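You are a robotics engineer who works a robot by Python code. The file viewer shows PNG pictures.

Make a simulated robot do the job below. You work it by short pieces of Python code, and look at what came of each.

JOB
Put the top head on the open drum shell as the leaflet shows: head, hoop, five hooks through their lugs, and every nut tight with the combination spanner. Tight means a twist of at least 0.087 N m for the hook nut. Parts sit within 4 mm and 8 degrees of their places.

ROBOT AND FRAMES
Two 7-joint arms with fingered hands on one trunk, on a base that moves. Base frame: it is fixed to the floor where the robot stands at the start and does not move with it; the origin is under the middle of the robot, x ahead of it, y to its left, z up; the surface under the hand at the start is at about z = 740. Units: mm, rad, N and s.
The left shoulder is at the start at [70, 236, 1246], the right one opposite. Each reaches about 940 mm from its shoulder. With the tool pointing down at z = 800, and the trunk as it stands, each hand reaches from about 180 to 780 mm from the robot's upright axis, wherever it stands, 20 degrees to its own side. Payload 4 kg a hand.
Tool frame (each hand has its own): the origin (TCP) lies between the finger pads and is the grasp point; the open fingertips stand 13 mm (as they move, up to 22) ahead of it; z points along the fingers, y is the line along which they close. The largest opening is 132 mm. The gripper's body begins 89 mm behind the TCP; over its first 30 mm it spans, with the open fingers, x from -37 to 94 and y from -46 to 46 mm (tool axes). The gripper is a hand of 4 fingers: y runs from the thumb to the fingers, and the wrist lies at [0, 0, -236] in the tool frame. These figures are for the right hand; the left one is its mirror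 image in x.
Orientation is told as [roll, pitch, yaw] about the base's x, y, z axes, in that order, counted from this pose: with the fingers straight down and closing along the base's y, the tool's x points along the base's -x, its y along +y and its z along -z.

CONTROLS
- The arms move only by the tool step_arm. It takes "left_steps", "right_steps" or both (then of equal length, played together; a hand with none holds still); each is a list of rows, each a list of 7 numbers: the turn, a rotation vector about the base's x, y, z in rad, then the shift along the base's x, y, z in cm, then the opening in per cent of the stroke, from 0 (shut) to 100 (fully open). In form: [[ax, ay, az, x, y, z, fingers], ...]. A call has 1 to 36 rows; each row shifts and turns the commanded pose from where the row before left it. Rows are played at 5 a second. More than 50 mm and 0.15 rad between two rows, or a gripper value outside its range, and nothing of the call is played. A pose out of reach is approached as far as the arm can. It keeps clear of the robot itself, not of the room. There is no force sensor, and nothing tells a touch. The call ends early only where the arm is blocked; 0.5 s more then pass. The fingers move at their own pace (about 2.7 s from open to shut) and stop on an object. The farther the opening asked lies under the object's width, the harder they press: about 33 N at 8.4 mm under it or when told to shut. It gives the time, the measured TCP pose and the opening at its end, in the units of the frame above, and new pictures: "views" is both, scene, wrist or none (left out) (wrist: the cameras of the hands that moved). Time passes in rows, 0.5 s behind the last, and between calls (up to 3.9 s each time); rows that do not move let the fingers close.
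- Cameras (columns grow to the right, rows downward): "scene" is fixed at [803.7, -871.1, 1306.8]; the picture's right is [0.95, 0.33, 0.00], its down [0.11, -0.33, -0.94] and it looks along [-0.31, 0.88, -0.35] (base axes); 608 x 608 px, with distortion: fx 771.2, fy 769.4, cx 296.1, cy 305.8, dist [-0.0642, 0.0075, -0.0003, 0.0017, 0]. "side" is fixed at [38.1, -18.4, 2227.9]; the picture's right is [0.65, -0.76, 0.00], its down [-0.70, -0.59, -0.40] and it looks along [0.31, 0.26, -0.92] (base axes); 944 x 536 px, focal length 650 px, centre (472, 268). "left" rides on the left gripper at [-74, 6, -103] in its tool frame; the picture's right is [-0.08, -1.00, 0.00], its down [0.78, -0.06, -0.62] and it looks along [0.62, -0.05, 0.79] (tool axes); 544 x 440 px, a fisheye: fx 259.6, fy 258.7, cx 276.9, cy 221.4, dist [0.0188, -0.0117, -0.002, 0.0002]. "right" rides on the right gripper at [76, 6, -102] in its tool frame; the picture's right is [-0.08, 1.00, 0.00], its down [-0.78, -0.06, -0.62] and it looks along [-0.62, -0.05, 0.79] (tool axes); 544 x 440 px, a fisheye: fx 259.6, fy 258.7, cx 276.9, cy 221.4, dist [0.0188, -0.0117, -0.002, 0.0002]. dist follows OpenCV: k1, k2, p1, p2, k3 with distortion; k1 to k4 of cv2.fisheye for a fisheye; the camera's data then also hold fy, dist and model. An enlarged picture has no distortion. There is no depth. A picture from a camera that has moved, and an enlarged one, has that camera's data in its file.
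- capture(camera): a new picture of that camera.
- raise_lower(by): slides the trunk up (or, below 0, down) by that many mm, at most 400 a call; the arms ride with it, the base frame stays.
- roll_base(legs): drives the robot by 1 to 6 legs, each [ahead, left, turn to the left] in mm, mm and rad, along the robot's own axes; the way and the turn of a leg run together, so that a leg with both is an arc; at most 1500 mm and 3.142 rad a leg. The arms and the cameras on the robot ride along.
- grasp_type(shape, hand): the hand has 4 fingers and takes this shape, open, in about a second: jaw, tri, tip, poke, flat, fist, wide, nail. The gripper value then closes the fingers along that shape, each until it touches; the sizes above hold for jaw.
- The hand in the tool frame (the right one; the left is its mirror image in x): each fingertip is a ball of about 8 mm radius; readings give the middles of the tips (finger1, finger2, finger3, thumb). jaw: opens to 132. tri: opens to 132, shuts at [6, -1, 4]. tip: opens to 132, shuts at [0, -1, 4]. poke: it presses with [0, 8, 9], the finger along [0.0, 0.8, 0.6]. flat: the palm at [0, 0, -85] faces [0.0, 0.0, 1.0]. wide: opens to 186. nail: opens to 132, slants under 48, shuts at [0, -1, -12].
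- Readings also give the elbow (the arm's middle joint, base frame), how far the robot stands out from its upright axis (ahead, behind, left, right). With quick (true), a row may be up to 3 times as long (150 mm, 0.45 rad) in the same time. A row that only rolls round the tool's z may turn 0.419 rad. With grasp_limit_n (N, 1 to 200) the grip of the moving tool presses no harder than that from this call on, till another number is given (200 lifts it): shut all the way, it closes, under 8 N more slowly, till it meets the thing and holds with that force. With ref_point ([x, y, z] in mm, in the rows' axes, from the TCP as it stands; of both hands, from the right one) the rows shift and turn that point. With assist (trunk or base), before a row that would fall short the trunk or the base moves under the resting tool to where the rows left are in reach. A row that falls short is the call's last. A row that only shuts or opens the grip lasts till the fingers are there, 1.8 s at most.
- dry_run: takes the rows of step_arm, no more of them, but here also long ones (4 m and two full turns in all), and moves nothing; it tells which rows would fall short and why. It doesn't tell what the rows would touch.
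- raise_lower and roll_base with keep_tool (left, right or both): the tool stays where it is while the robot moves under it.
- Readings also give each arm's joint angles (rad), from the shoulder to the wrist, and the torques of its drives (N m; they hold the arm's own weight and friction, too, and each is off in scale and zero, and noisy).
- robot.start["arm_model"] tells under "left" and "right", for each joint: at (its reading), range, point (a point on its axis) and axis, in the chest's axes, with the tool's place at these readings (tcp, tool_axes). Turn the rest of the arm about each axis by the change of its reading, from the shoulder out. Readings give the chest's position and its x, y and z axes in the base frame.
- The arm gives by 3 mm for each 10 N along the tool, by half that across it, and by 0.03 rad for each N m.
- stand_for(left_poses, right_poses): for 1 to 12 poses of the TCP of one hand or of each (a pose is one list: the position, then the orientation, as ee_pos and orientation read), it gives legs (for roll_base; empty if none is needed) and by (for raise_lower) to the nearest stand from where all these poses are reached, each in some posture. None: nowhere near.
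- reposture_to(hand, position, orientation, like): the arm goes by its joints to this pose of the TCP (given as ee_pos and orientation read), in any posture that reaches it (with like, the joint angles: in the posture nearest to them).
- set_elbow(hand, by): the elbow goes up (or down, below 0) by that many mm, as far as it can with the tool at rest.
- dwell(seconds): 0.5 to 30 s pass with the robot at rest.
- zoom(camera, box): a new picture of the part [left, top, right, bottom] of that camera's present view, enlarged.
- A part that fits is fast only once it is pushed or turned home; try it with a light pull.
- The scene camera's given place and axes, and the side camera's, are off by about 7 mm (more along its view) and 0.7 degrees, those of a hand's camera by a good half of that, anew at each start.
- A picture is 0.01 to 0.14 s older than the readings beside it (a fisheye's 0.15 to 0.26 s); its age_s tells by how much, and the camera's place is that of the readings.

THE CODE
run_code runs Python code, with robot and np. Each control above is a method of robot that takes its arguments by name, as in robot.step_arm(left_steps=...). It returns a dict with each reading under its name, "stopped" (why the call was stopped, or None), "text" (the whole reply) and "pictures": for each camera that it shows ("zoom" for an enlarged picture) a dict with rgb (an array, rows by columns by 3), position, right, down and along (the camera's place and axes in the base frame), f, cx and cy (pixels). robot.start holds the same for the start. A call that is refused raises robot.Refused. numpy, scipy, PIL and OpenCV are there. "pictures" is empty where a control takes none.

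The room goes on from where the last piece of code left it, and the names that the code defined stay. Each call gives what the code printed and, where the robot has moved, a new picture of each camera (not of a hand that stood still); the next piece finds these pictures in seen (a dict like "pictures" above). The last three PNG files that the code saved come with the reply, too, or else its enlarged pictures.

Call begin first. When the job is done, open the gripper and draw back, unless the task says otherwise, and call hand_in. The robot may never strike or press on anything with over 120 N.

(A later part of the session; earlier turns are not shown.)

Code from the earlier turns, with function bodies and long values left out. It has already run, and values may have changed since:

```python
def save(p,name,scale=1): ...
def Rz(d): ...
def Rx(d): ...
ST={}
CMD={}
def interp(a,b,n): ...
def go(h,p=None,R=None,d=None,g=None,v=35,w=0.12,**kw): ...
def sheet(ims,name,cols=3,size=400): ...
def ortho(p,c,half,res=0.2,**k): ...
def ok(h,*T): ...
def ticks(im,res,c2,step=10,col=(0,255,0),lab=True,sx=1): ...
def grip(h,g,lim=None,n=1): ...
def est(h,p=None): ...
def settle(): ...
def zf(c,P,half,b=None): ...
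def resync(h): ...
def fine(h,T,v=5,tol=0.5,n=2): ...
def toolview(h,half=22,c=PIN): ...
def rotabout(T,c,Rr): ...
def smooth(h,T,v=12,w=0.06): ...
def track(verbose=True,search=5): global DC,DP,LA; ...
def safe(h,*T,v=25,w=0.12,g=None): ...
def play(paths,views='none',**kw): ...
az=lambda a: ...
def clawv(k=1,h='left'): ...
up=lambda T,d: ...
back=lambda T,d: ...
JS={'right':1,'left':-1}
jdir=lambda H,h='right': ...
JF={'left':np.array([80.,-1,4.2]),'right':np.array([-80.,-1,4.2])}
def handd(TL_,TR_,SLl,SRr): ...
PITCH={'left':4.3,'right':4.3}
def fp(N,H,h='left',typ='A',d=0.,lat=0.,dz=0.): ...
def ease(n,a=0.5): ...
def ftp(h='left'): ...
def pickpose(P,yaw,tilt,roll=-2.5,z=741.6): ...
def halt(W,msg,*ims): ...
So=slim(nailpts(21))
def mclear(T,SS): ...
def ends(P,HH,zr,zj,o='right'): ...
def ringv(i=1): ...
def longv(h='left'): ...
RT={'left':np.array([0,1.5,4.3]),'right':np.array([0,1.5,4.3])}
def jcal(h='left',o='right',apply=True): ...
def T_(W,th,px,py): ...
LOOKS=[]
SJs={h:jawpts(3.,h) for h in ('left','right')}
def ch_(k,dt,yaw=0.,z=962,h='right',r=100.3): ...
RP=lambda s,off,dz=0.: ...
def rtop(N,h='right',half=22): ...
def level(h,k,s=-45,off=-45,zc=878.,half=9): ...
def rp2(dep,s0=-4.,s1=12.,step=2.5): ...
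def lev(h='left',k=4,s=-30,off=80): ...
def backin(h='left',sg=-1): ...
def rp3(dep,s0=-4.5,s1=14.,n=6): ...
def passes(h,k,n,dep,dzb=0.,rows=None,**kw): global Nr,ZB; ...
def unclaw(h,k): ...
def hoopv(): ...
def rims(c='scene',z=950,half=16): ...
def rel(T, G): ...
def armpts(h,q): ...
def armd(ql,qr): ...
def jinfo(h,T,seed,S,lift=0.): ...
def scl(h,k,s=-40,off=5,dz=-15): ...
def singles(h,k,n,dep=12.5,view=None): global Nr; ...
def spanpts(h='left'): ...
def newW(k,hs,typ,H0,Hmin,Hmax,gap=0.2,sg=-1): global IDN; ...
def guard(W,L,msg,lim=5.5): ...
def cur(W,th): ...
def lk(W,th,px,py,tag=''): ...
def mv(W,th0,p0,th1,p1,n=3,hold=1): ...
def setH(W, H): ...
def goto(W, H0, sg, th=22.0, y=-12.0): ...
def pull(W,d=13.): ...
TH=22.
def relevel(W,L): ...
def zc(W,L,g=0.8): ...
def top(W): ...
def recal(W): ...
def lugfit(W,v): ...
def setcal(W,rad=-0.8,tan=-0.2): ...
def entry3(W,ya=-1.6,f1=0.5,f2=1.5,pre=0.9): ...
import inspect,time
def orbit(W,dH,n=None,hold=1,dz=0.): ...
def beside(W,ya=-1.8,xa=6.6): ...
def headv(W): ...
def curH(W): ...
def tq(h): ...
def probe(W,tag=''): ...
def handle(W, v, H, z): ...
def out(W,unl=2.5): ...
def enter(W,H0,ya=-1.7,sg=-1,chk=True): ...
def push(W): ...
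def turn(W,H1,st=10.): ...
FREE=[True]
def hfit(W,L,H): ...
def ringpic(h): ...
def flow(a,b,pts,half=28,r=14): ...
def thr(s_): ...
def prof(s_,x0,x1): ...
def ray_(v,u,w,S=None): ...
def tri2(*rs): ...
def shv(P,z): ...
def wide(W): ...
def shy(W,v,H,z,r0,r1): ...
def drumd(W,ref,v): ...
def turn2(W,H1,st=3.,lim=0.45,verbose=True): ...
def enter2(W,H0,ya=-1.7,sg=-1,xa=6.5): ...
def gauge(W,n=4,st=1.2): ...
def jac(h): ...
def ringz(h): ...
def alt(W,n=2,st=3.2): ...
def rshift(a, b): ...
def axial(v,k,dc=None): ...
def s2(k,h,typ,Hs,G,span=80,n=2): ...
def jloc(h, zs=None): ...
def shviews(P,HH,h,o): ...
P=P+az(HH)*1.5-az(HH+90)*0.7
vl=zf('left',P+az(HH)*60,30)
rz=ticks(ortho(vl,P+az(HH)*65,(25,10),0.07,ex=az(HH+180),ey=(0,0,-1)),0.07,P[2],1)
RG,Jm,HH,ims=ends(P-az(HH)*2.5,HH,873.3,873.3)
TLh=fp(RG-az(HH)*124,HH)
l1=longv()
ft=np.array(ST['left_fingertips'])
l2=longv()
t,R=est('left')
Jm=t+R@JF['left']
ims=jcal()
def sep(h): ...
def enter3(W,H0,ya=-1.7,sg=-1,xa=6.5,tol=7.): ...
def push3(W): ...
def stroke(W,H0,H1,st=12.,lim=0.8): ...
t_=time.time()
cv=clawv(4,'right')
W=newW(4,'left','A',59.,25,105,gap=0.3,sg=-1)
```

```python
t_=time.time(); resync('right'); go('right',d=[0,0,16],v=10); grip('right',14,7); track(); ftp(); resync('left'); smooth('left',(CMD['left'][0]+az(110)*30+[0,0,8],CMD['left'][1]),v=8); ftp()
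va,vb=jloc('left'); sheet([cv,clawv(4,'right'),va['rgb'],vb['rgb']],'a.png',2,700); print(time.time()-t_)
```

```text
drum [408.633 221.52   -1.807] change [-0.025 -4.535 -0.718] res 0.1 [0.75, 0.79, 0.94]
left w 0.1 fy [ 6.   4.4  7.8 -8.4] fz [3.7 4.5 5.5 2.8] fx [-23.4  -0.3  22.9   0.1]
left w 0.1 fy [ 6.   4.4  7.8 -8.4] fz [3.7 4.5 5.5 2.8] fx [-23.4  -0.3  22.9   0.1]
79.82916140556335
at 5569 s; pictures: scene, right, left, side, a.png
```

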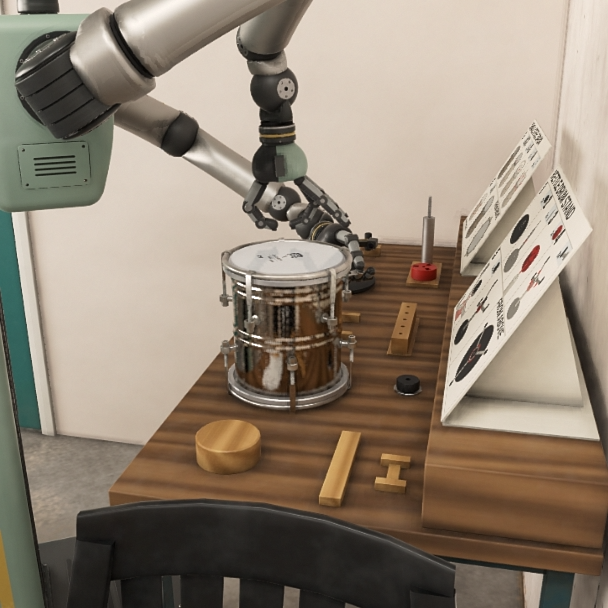

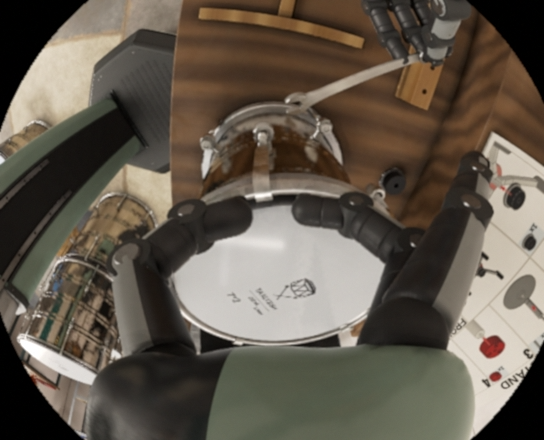

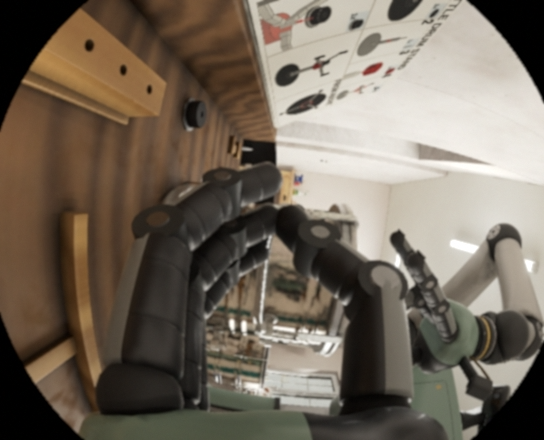

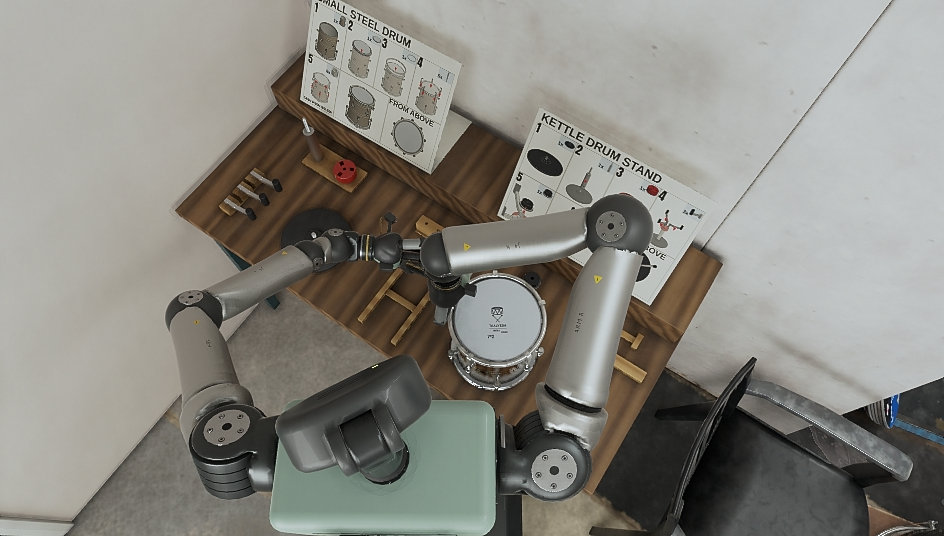

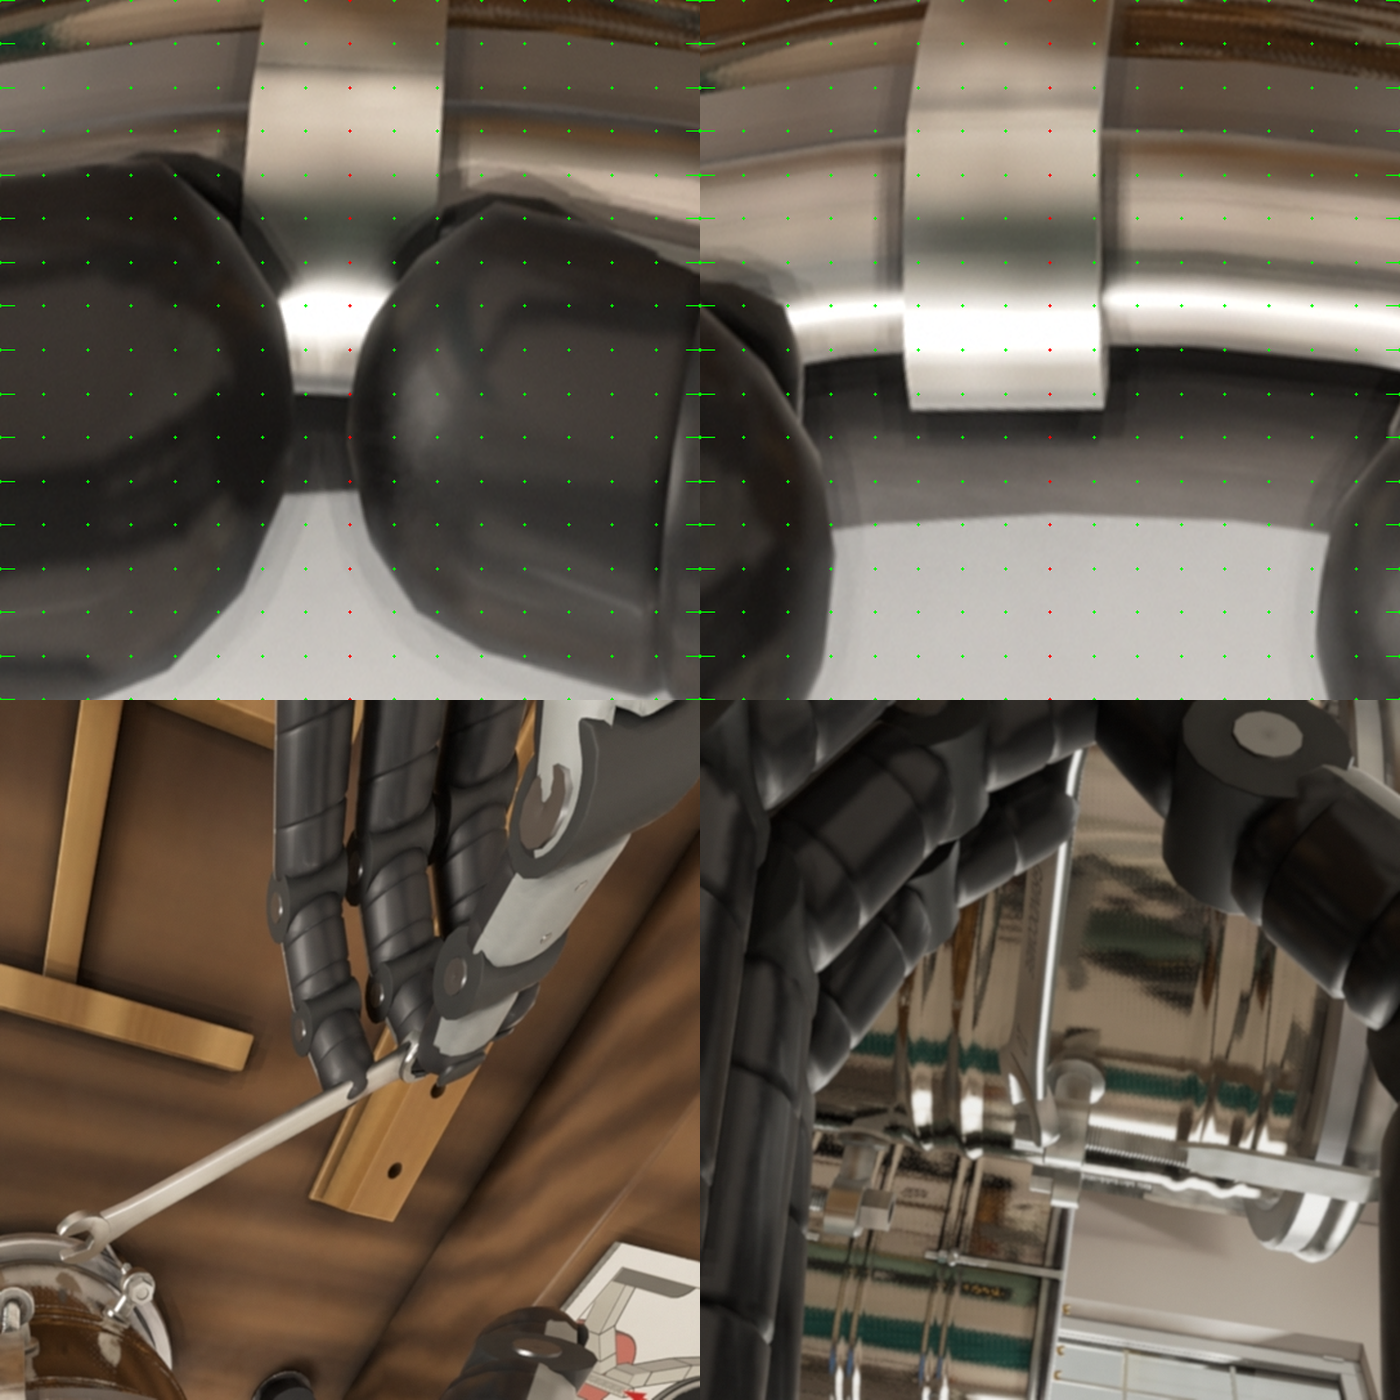

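```python
Jw,e=tri2(ray_(va,86,534,700),ray_(vb,338,412,700)); print(Jw, e)
ja=zf('right',Jw,20); jb=zf('left',Jw,20); sheet([ja['rgb'],jb['rgb']],'a.png',2,700)
```

```text
[384.62  351.641 878.466] [2.0, 2.0]
at 5569 s; pictures: a.png
```

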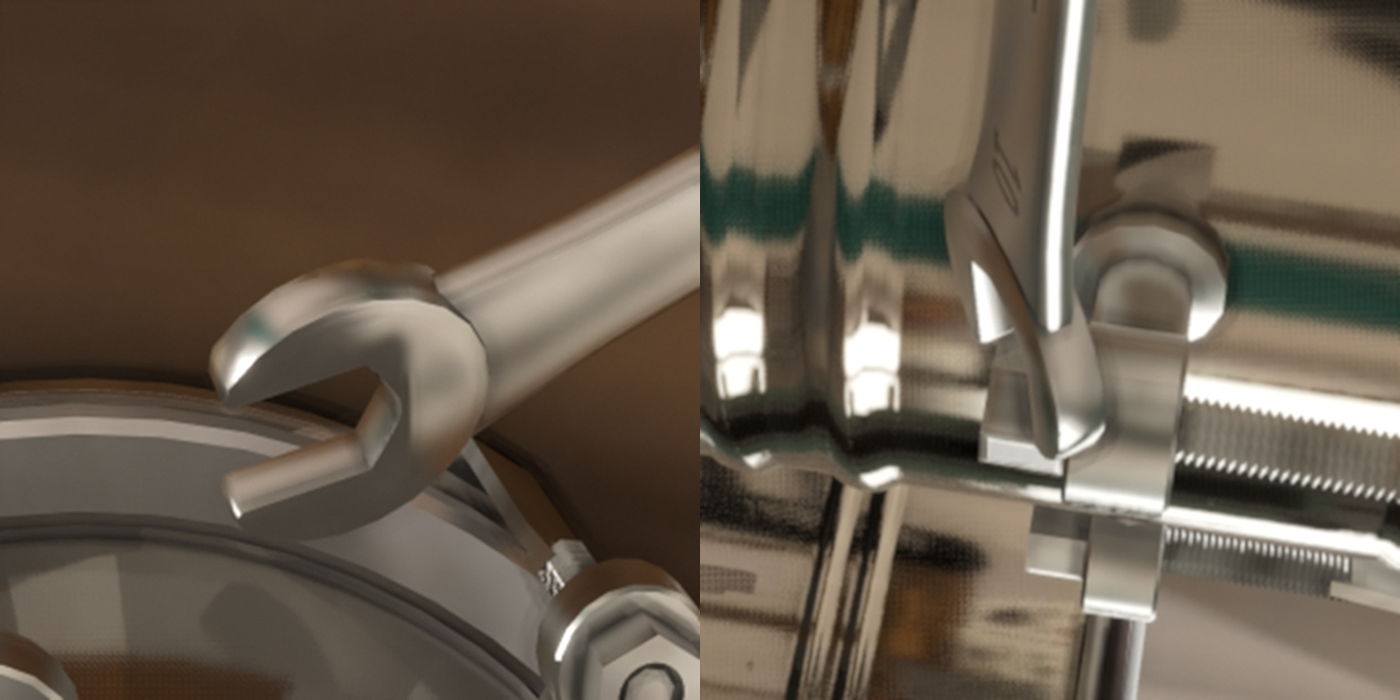

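```python
t_=time.time(); Tn,e1=tri2(ray_(ja,222,378,700),ray_(jb,378,445,700)); Tf,e2=tri2(ray_(ja,234,500,700),ray_(jb,298,338,700)); t,R=est('left'); Rg=t+R@[0,-1,7.]
wv=(Tn-Tf)/np.linalg.norm(Tn-Tf); tipc=(Tn+Tf)/2; a=(Rg-tipc)/np.linalg.norm(Rg-tipc); n=np.cross(a,wv); n/=np.linalg.norm(n); jd=np.cross(wv,n); Jw=tipc+jd*6.5*np.sign(jd@a); a=(Rg-Jw)/np.linalg.norm(Rg-Jw)
print(Tn,Tf,e1,e2,np.linalg.norm(Tn-Tf),'n',n,'roll',np.degrees(np.arccos(abs(n[2]))),'Jt',R.T@(Jw-t),np.linalg.norm(Rg-Jw))
n*=np.sign(n[2]); n-=a*(n@a); n/=np.linalg.norm(n); Ms=np.c_[a,np.cross(n,a),n]; Mt=R.T@Ms; Pt=R.T@(Jw+a*56-t)
def spT(P,H,roll):
    M=Rz(H)@Rx(roll); Rh=M@Mt.T; return (P-Rh@Pt,Rh)
def pkT(P,H,roll,dz=-2.2):
    T=pickpose(P,H+180,0,z=P[2]+dz); return rotabout(T,P,Rz(H)@Rx(roll)@Rz(-H))
for rl in (0,8,15):
    for P in (np.array([440,440,900.]),np.array([450,440,930.])):
        TL=spT(P,50,rl); TR=pkT(P,50,rl); print(rl,P,ok('left',TL),mclear(TL,[SJs['left']]),mclear(TR,[So]),round(handd(TL,TR,SJs['left'],So),1))
print(time.time()-t_)
```

```text
[375.76  349.199 881.197] [380.206 339.998 872.96 ] [0.4, 0.4] [0.9, 0.9] 13.124954314360172 n [ 0.405 -0.493  0.77 ] roll 39.67120194286328 Jt [125.074   3.805  17.364] 125.59467291983219
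0 [440. 440. 900.] True (37.2, 'H', 71) (52.7, 'hook3', 44) 35.8
0 [450. 440. 930.] True (65.3, 'H', 84) (55.8, 'hook3', 44) 35.8
8 [440. 440. 900.] True (50.9, 'H', 70) (49.5, 'lug3', 44) 35.8
8 [450. 440. 930.] True (80.3, 'H', 70) (55.6, 'hook3', 44) 35.8
15 [440. 440. 900.] True (63.6, 'H', 70) (49.6, 'lug3', 44) 35.8
15 [450. 440. 930.] True (92.9, 'H', 70) (56.0, 'hook3', 44) 35.8
1.5509107112884521
at 5569 s; pictures: scene, side
```

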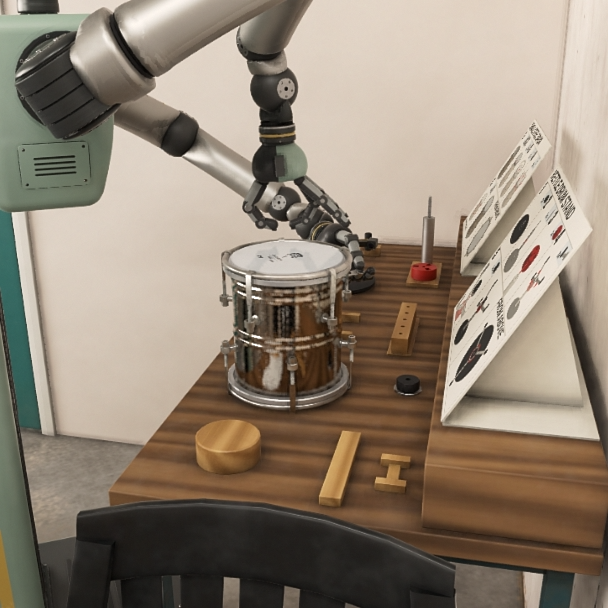

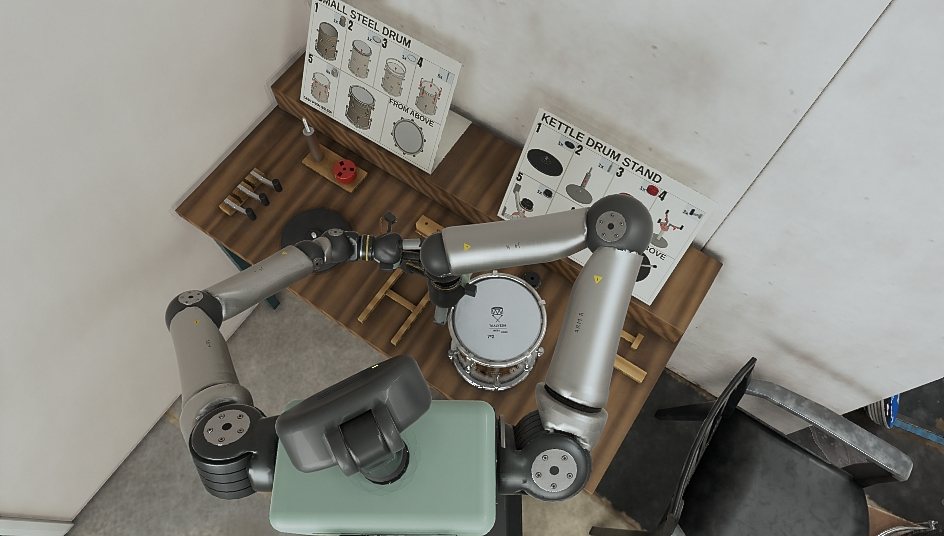

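```python
t_=time.time(); safe('right',up(CMD['right'],60),v=30); P=np.array([455,445,975.]); HH=50.
TL=spT(P,HH,4); TL0=(CMD['left'][0]+[25,25,55],CMD['left'][1]); assert ok('left',TL0,TL)
print([round(handd(T,CMD['right'],SJs['left'],So)) for T in [TL0]+interp(TL0,TL,4)])
smooth('left',TL0,v=15); smooth('left',TL,v=12,w=0.07); ftp()
safe('right',pickpose(P,HH+180,0,z=1060),pickpose(P,HH+180,0,z=P[2]+35),v=35,w=0.14); resync('right')
save(shviews(P,HH,'left','right'),'e.png'); Jw=P-az(HH)*56; ja=zf('right',Jw,20); jb=zf('left',Jw,20); sheet([ja['rgb'],jb['rgb']],'a.png',2,600); print(time.time()-t_,jb['position'])
```

```text
[116, 124, 125, 124, 124]
left w 0.1 fy [ 6.   3.9  7.8 -8.4] fz [3.7 4.6 5.5 2.8] fx [-23.4  -0.2  22.9   0.1]
28.8256938457489 [494.366 617.9   918.179]
at 5580 s; pictures: scene, right, left, side, e.png, a.png
```

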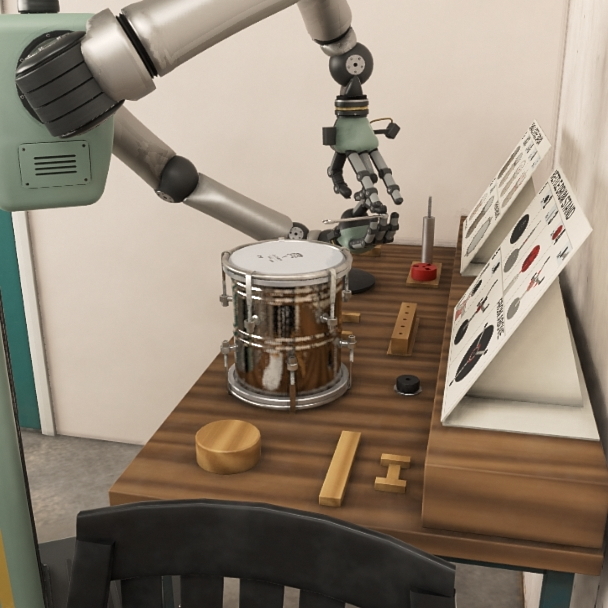

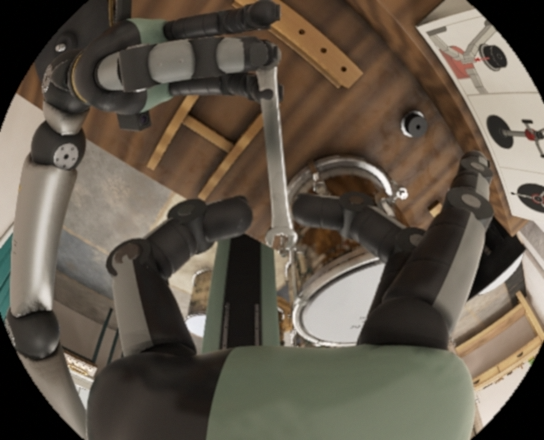

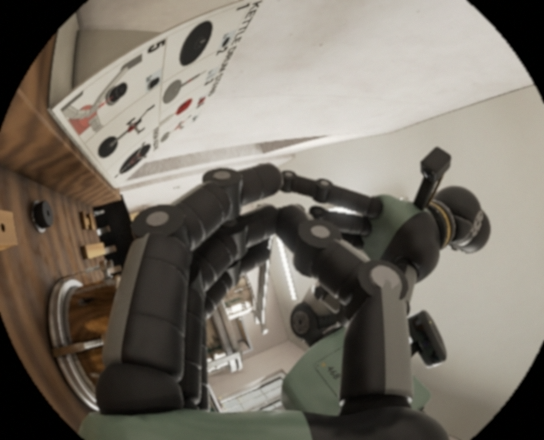

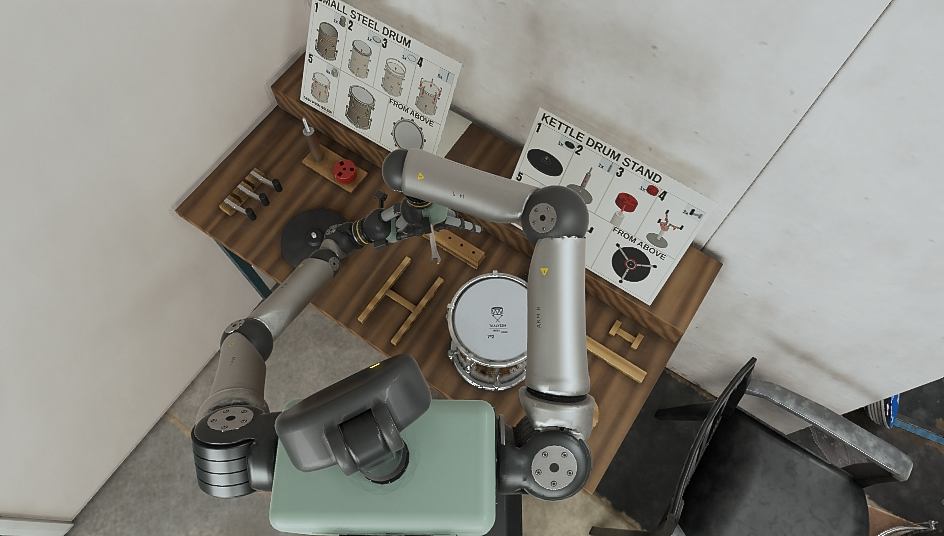

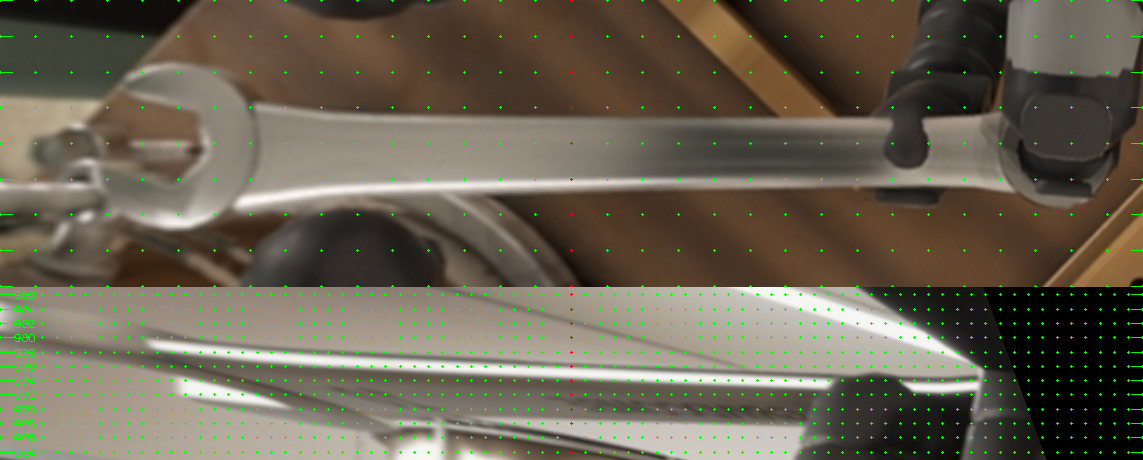

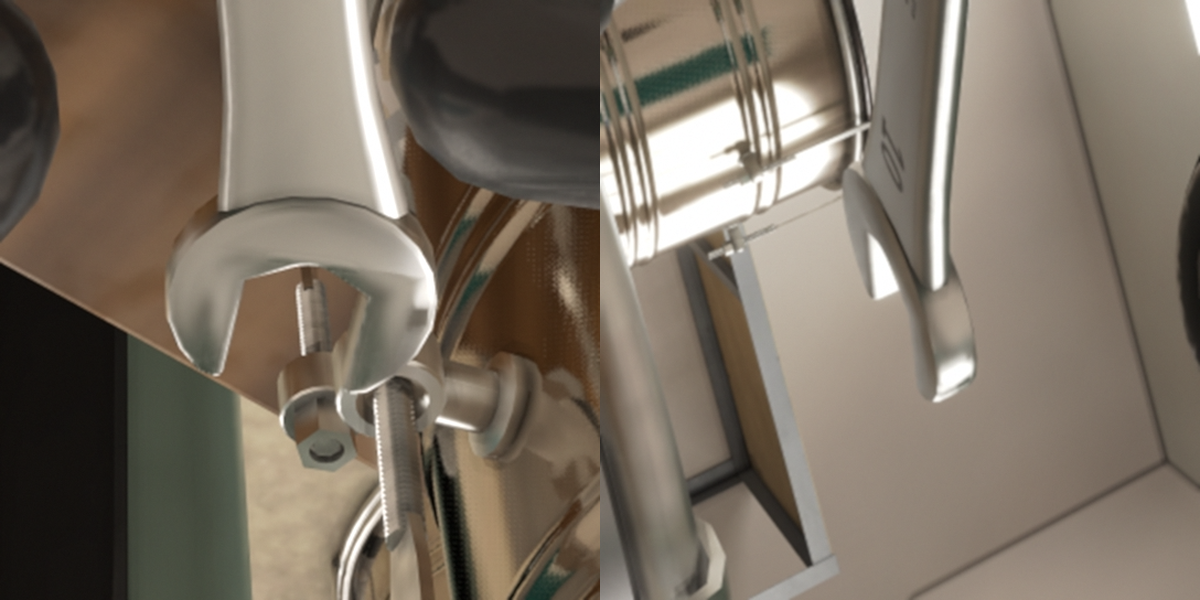

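```python
t_=time.time(); P=P+az(HH)*3.-az(HH+90)*1.4; P[2]=974.; TRh=pickpose(P,HH+180,0,z=P[2]-2.4)
smooth('right',up(TRh,12),v=12); print(fine('right',TRh,v=4,n=1)); a=toolview('right',22,(0,0,0))
grip('right',0,5,n=2); settle(); w=ST['right_grip_width']; print(w); assert 1.2<w<5.5
go('right',d=[0,0,1.5],v=2); b=toolview('right',22,(0,0,0)); w=ST['right_grip_width']; print(w)
sheet([a,b,shv(P,974)],'a.png',3,560); print(time.time()-t_)
```

```text
[ 0.496 -1.085  0.187]
3.9
3.9
25.054409742355347
at 5588 s; pictures: scene, right, side, a.png
```

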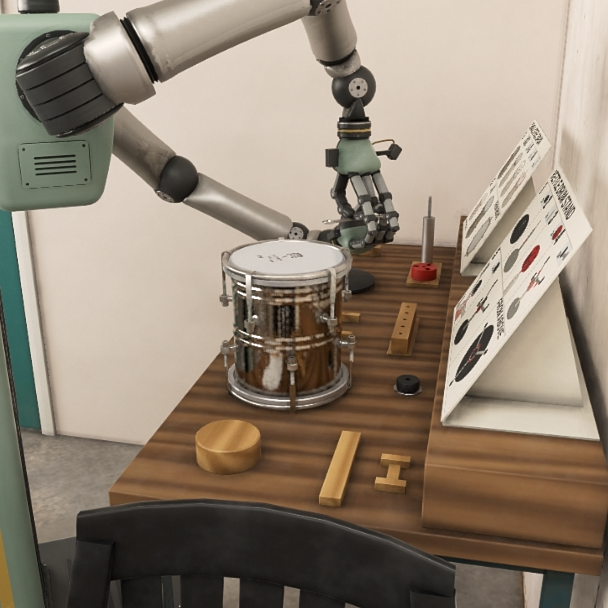

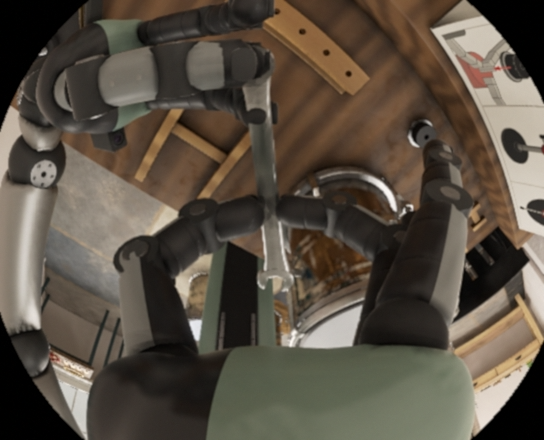

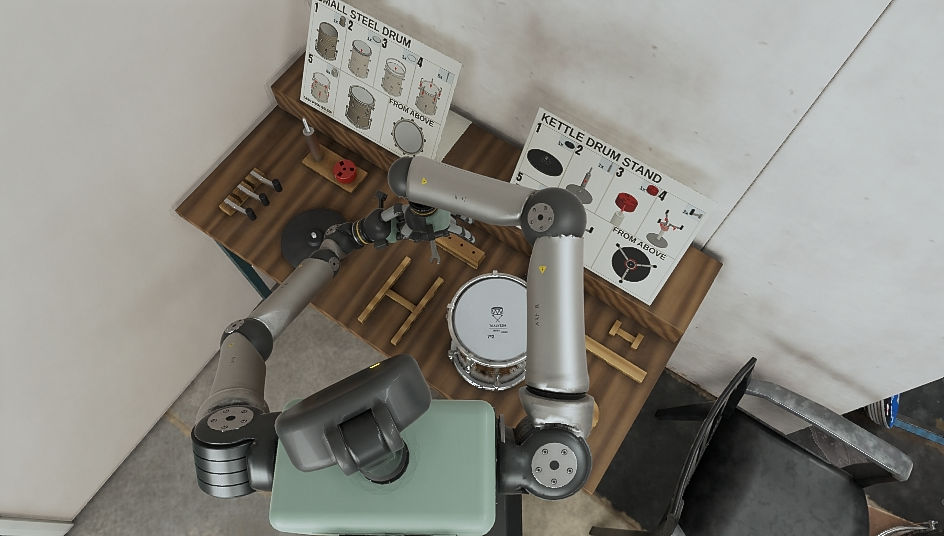

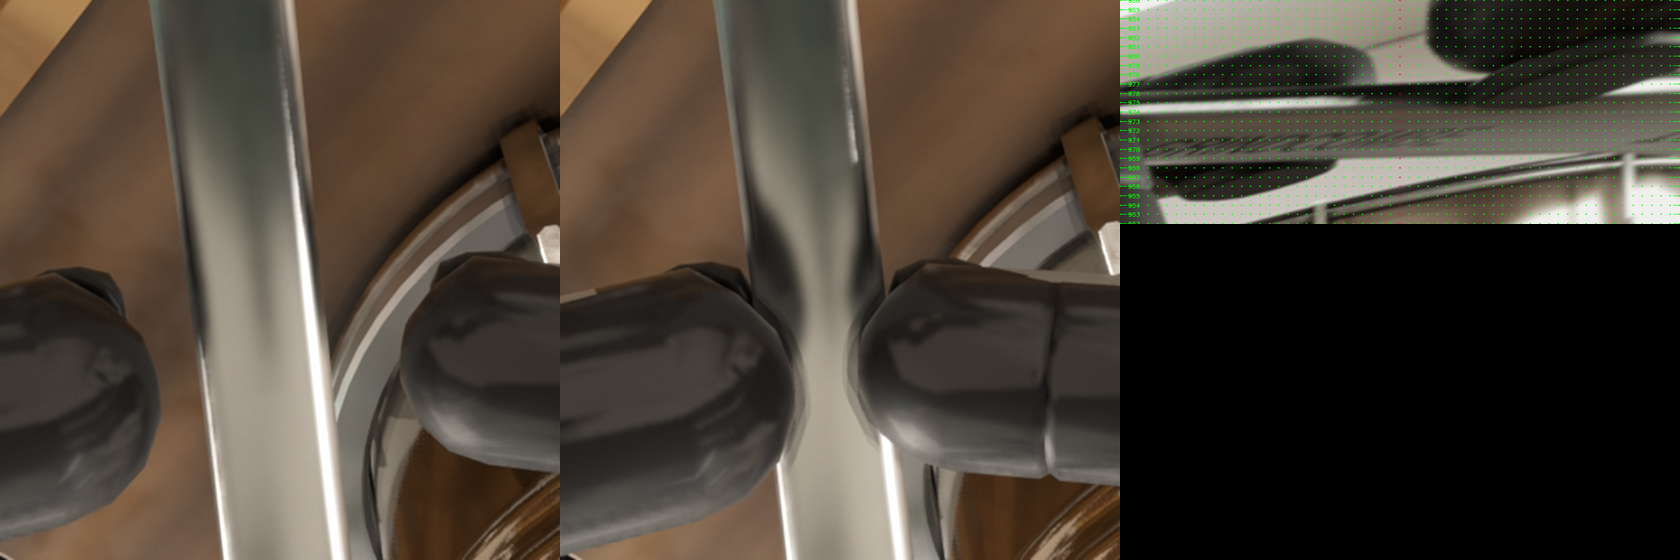

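```python
import inspect,time
t_=time.time()
grip('left',7); grip('left',16); smooth('left',back(CMD['left'],28))
JF['left']=np.array([124,-0.8,4.3]); RT['left']=np.array([0,0.9,4.3]); PITCH['left']=6.
RG,Jm,HH2,ims=ends(P-2.5*az(HH),HH,974.,974.)
print(ST['right_gripper'] if 'right_gripper' in ST else '', time.time()-t_)
save(sheet(ims),'a.png') if False else None
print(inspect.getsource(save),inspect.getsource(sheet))
```

```text
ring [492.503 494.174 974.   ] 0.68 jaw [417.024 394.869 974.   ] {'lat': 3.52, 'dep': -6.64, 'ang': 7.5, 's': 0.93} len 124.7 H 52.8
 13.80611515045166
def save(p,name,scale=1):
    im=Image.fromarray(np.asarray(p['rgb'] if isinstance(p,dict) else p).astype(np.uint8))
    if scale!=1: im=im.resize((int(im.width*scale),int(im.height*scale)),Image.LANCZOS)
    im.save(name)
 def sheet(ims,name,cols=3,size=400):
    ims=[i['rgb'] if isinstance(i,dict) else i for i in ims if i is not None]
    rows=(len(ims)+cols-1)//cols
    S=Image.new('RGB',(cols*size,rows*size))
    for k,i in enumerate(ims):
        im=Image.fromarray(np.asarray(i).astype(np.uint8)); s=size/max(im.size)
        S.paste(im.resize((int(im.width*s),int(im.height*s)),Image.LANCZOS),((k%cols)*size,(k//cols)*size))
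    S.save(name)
at 5592 s; pictures: scene, right, left, side, 11910_zoom.png, 11912_zoom.png
```

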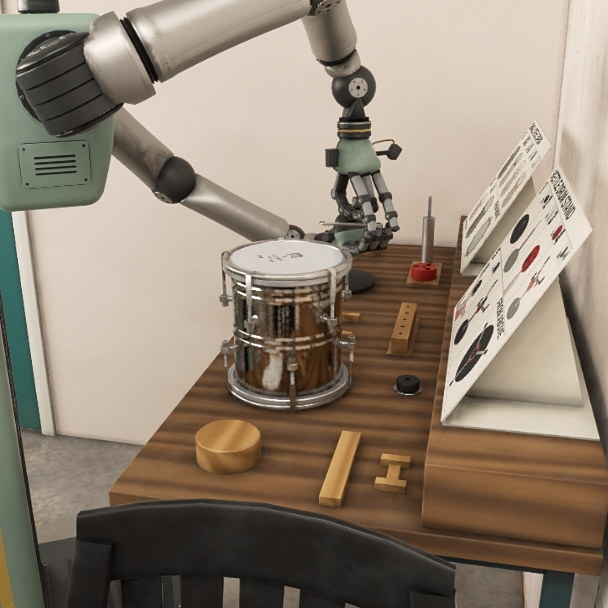

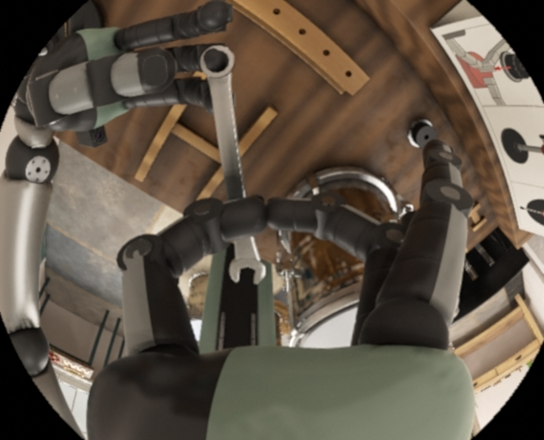

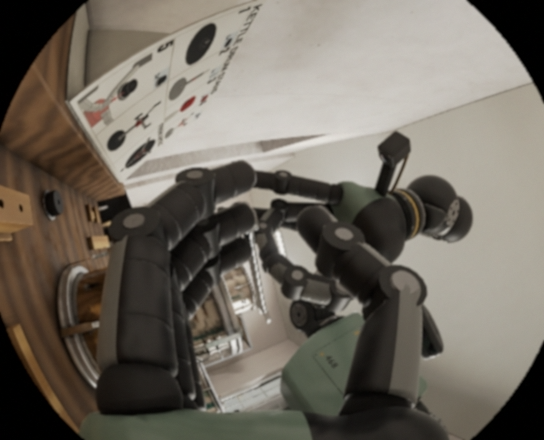

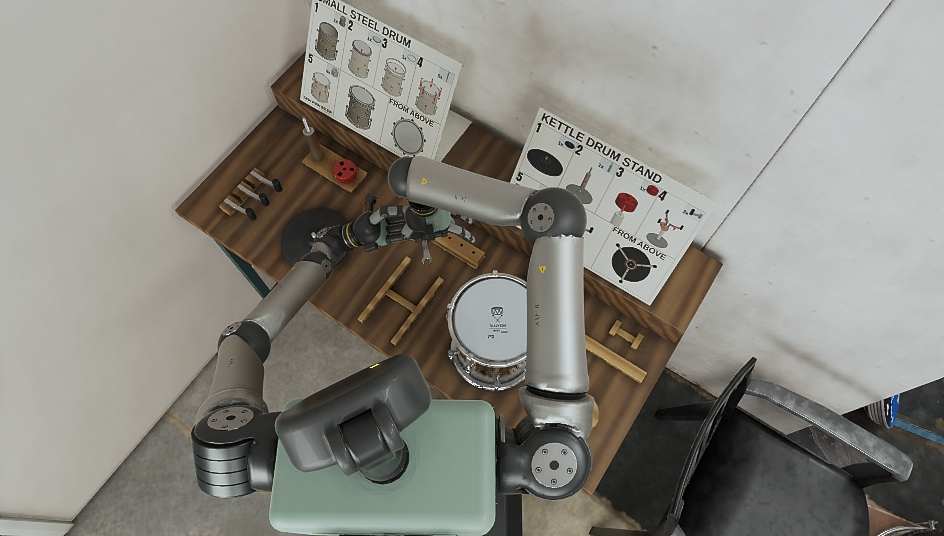

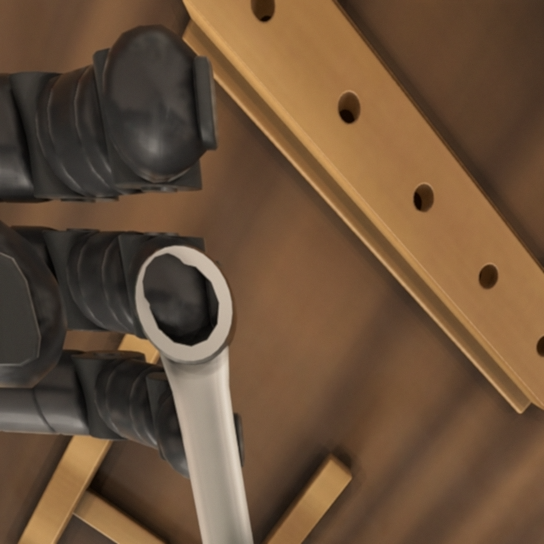

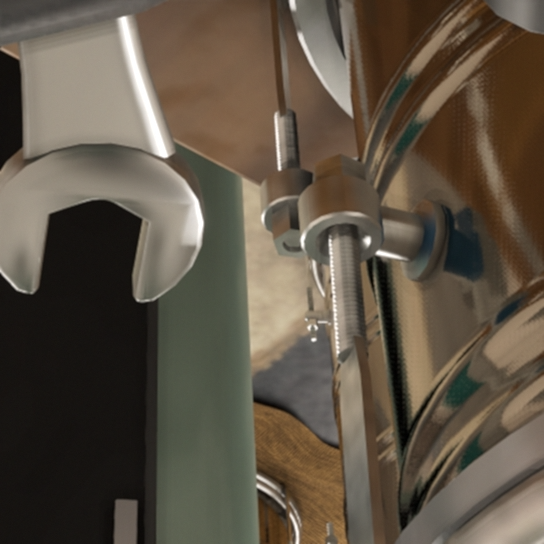

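```python
t,R=est('right'); ft=t+np.array(ST['right_fingertips'])@R.T; print(t,R.round(2),ft.round(1),CMD['right'][0],P,HH)
print(est('left'),sep('left'))
vr=zf('right',P,90); vl=zf('left',P,90); sheet([vr,vl],'a.png',cols=2,size=544)
```

```text
[459.566 445.258 970.442] [[ 0.64  0.77  0.04]
 [ 0.77 -0.64 -0.03]
 [-0.    0.05 -1.  ]] [[540.6 408.1 974.4]
 [462.6 443.2 983.9]
 [508.6 374.3 973.5]
 [449.9 452.7 982.6]] [459.019 445.544 970.155] [458.001 446.398 974.   ] 50.0
(array([479.548, 521.041, 958.203]), array([[-0.709,  0.35 ,  0.612],
       [-0.705, -0.342, -0.621],
       [-0.008, -0.872,  0.489]])) 38.099999999999994
at 5592 s; pictures: a.png
```

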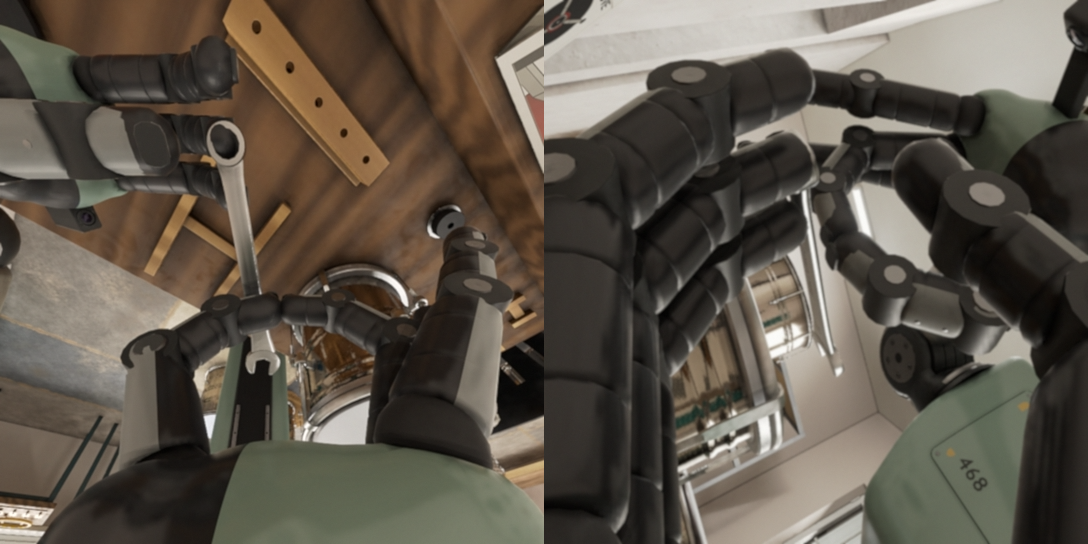

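```python
Pm=np.array([456.2,447.9,974.])
vs=[zf('scene',Pm,90),zf('side',Pm,100),zf('right',Pm,30),zf('left',Pm,45)]
sheet(vs,'a.png',cols=2,size=544)
print([k for k in ST.keys()], {k:ST[k] for k in ST if 'grip' in k or 'open' in k})
t,R=est('left'); print((t+np.array(ST['left_fingertips'])@R.T).round(1))
```

```text
['stopped', 'time_s', 'left_ee_pos', 'left_orientation', 'left_grip_width', 'left_shape', 'left_fingertips', 'left_joint angles', 'left_joint torques', 'left_elbow', 'right_ee_pos', 'right_orientation', 'right_grip_width', 'right_shape', 'right_fingertips', 'right_joint angles', 'right_joint torques', 'right_elbow', 'trunk travel left (down, up)', 'robot x, y, heading', 'stands out', 'chest position', 'chest axes', "right joints allow a turn about the tool's z of", "left joints allow a turn about the tool's z of", 'right hand out of reach, approached as far as the arm can', 'left hand out of reach, approached as far as the arm can'] {'left_grip_width': 21.5, 'right_grip_width': 0.0}
[[505.  528.1 944.8]
 [489.1 511.2 946. ]
 [473.1 495.2 944.3]
 [474.6 526.  978. ]]
at 5592 s; pictures: a.png
```

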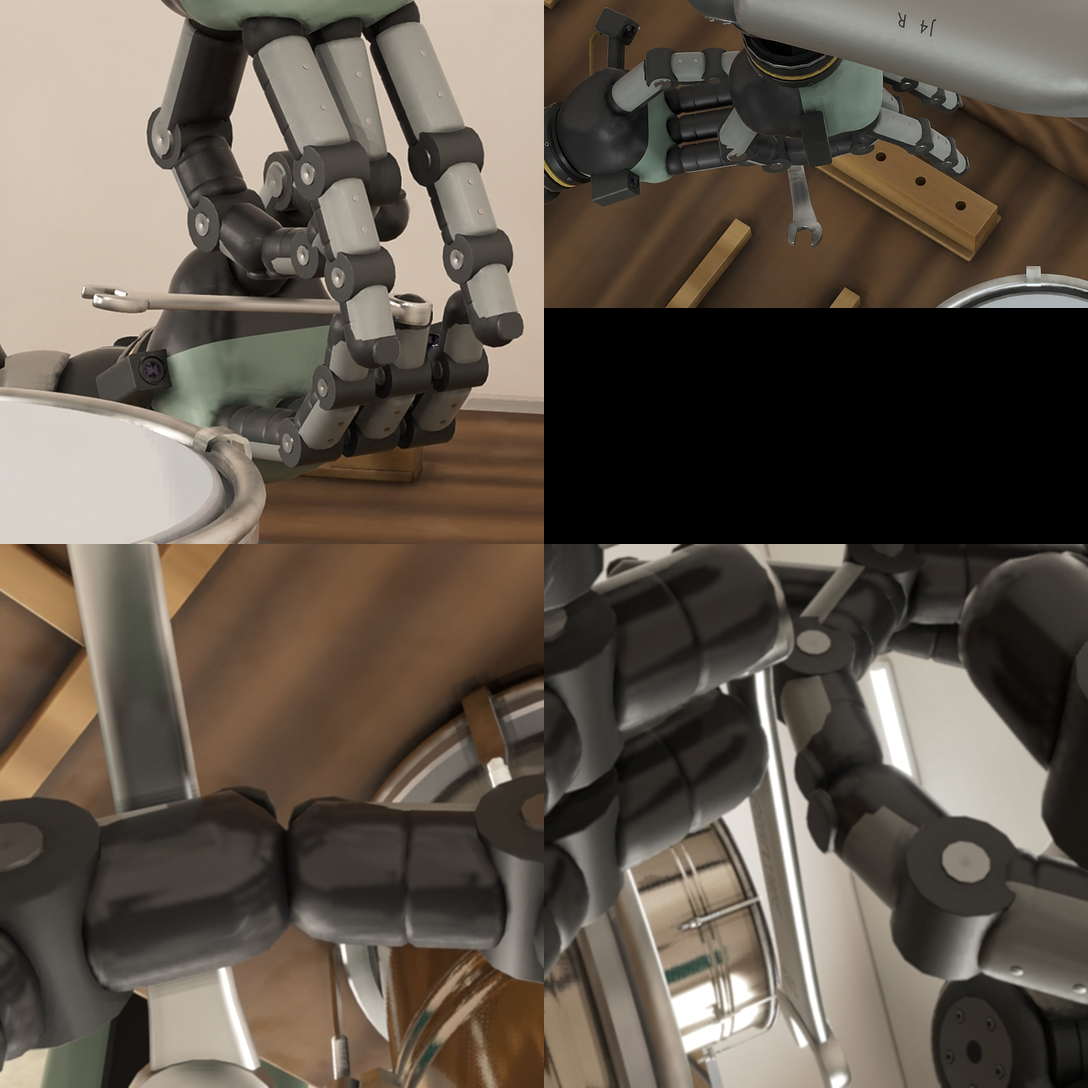

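```python
vA=zf('right',np.array([487,509,957.]),25); vB=zf('right',np.array([405,405,962.]),25); vC=zf('scene',np.array([487,509,957.]),30); vD=zf('scene',np.array([405,405,962.]),30); vE=zf('left',np.array([487,509,957.]),25); vF=zf('left',np.array([405,405,962.]),35)
sheet([vA,vC,vE,vB,vD,vF],'a.png',cols=3,size=450)
```

```text
at 5592 s; pictures: a.png
```

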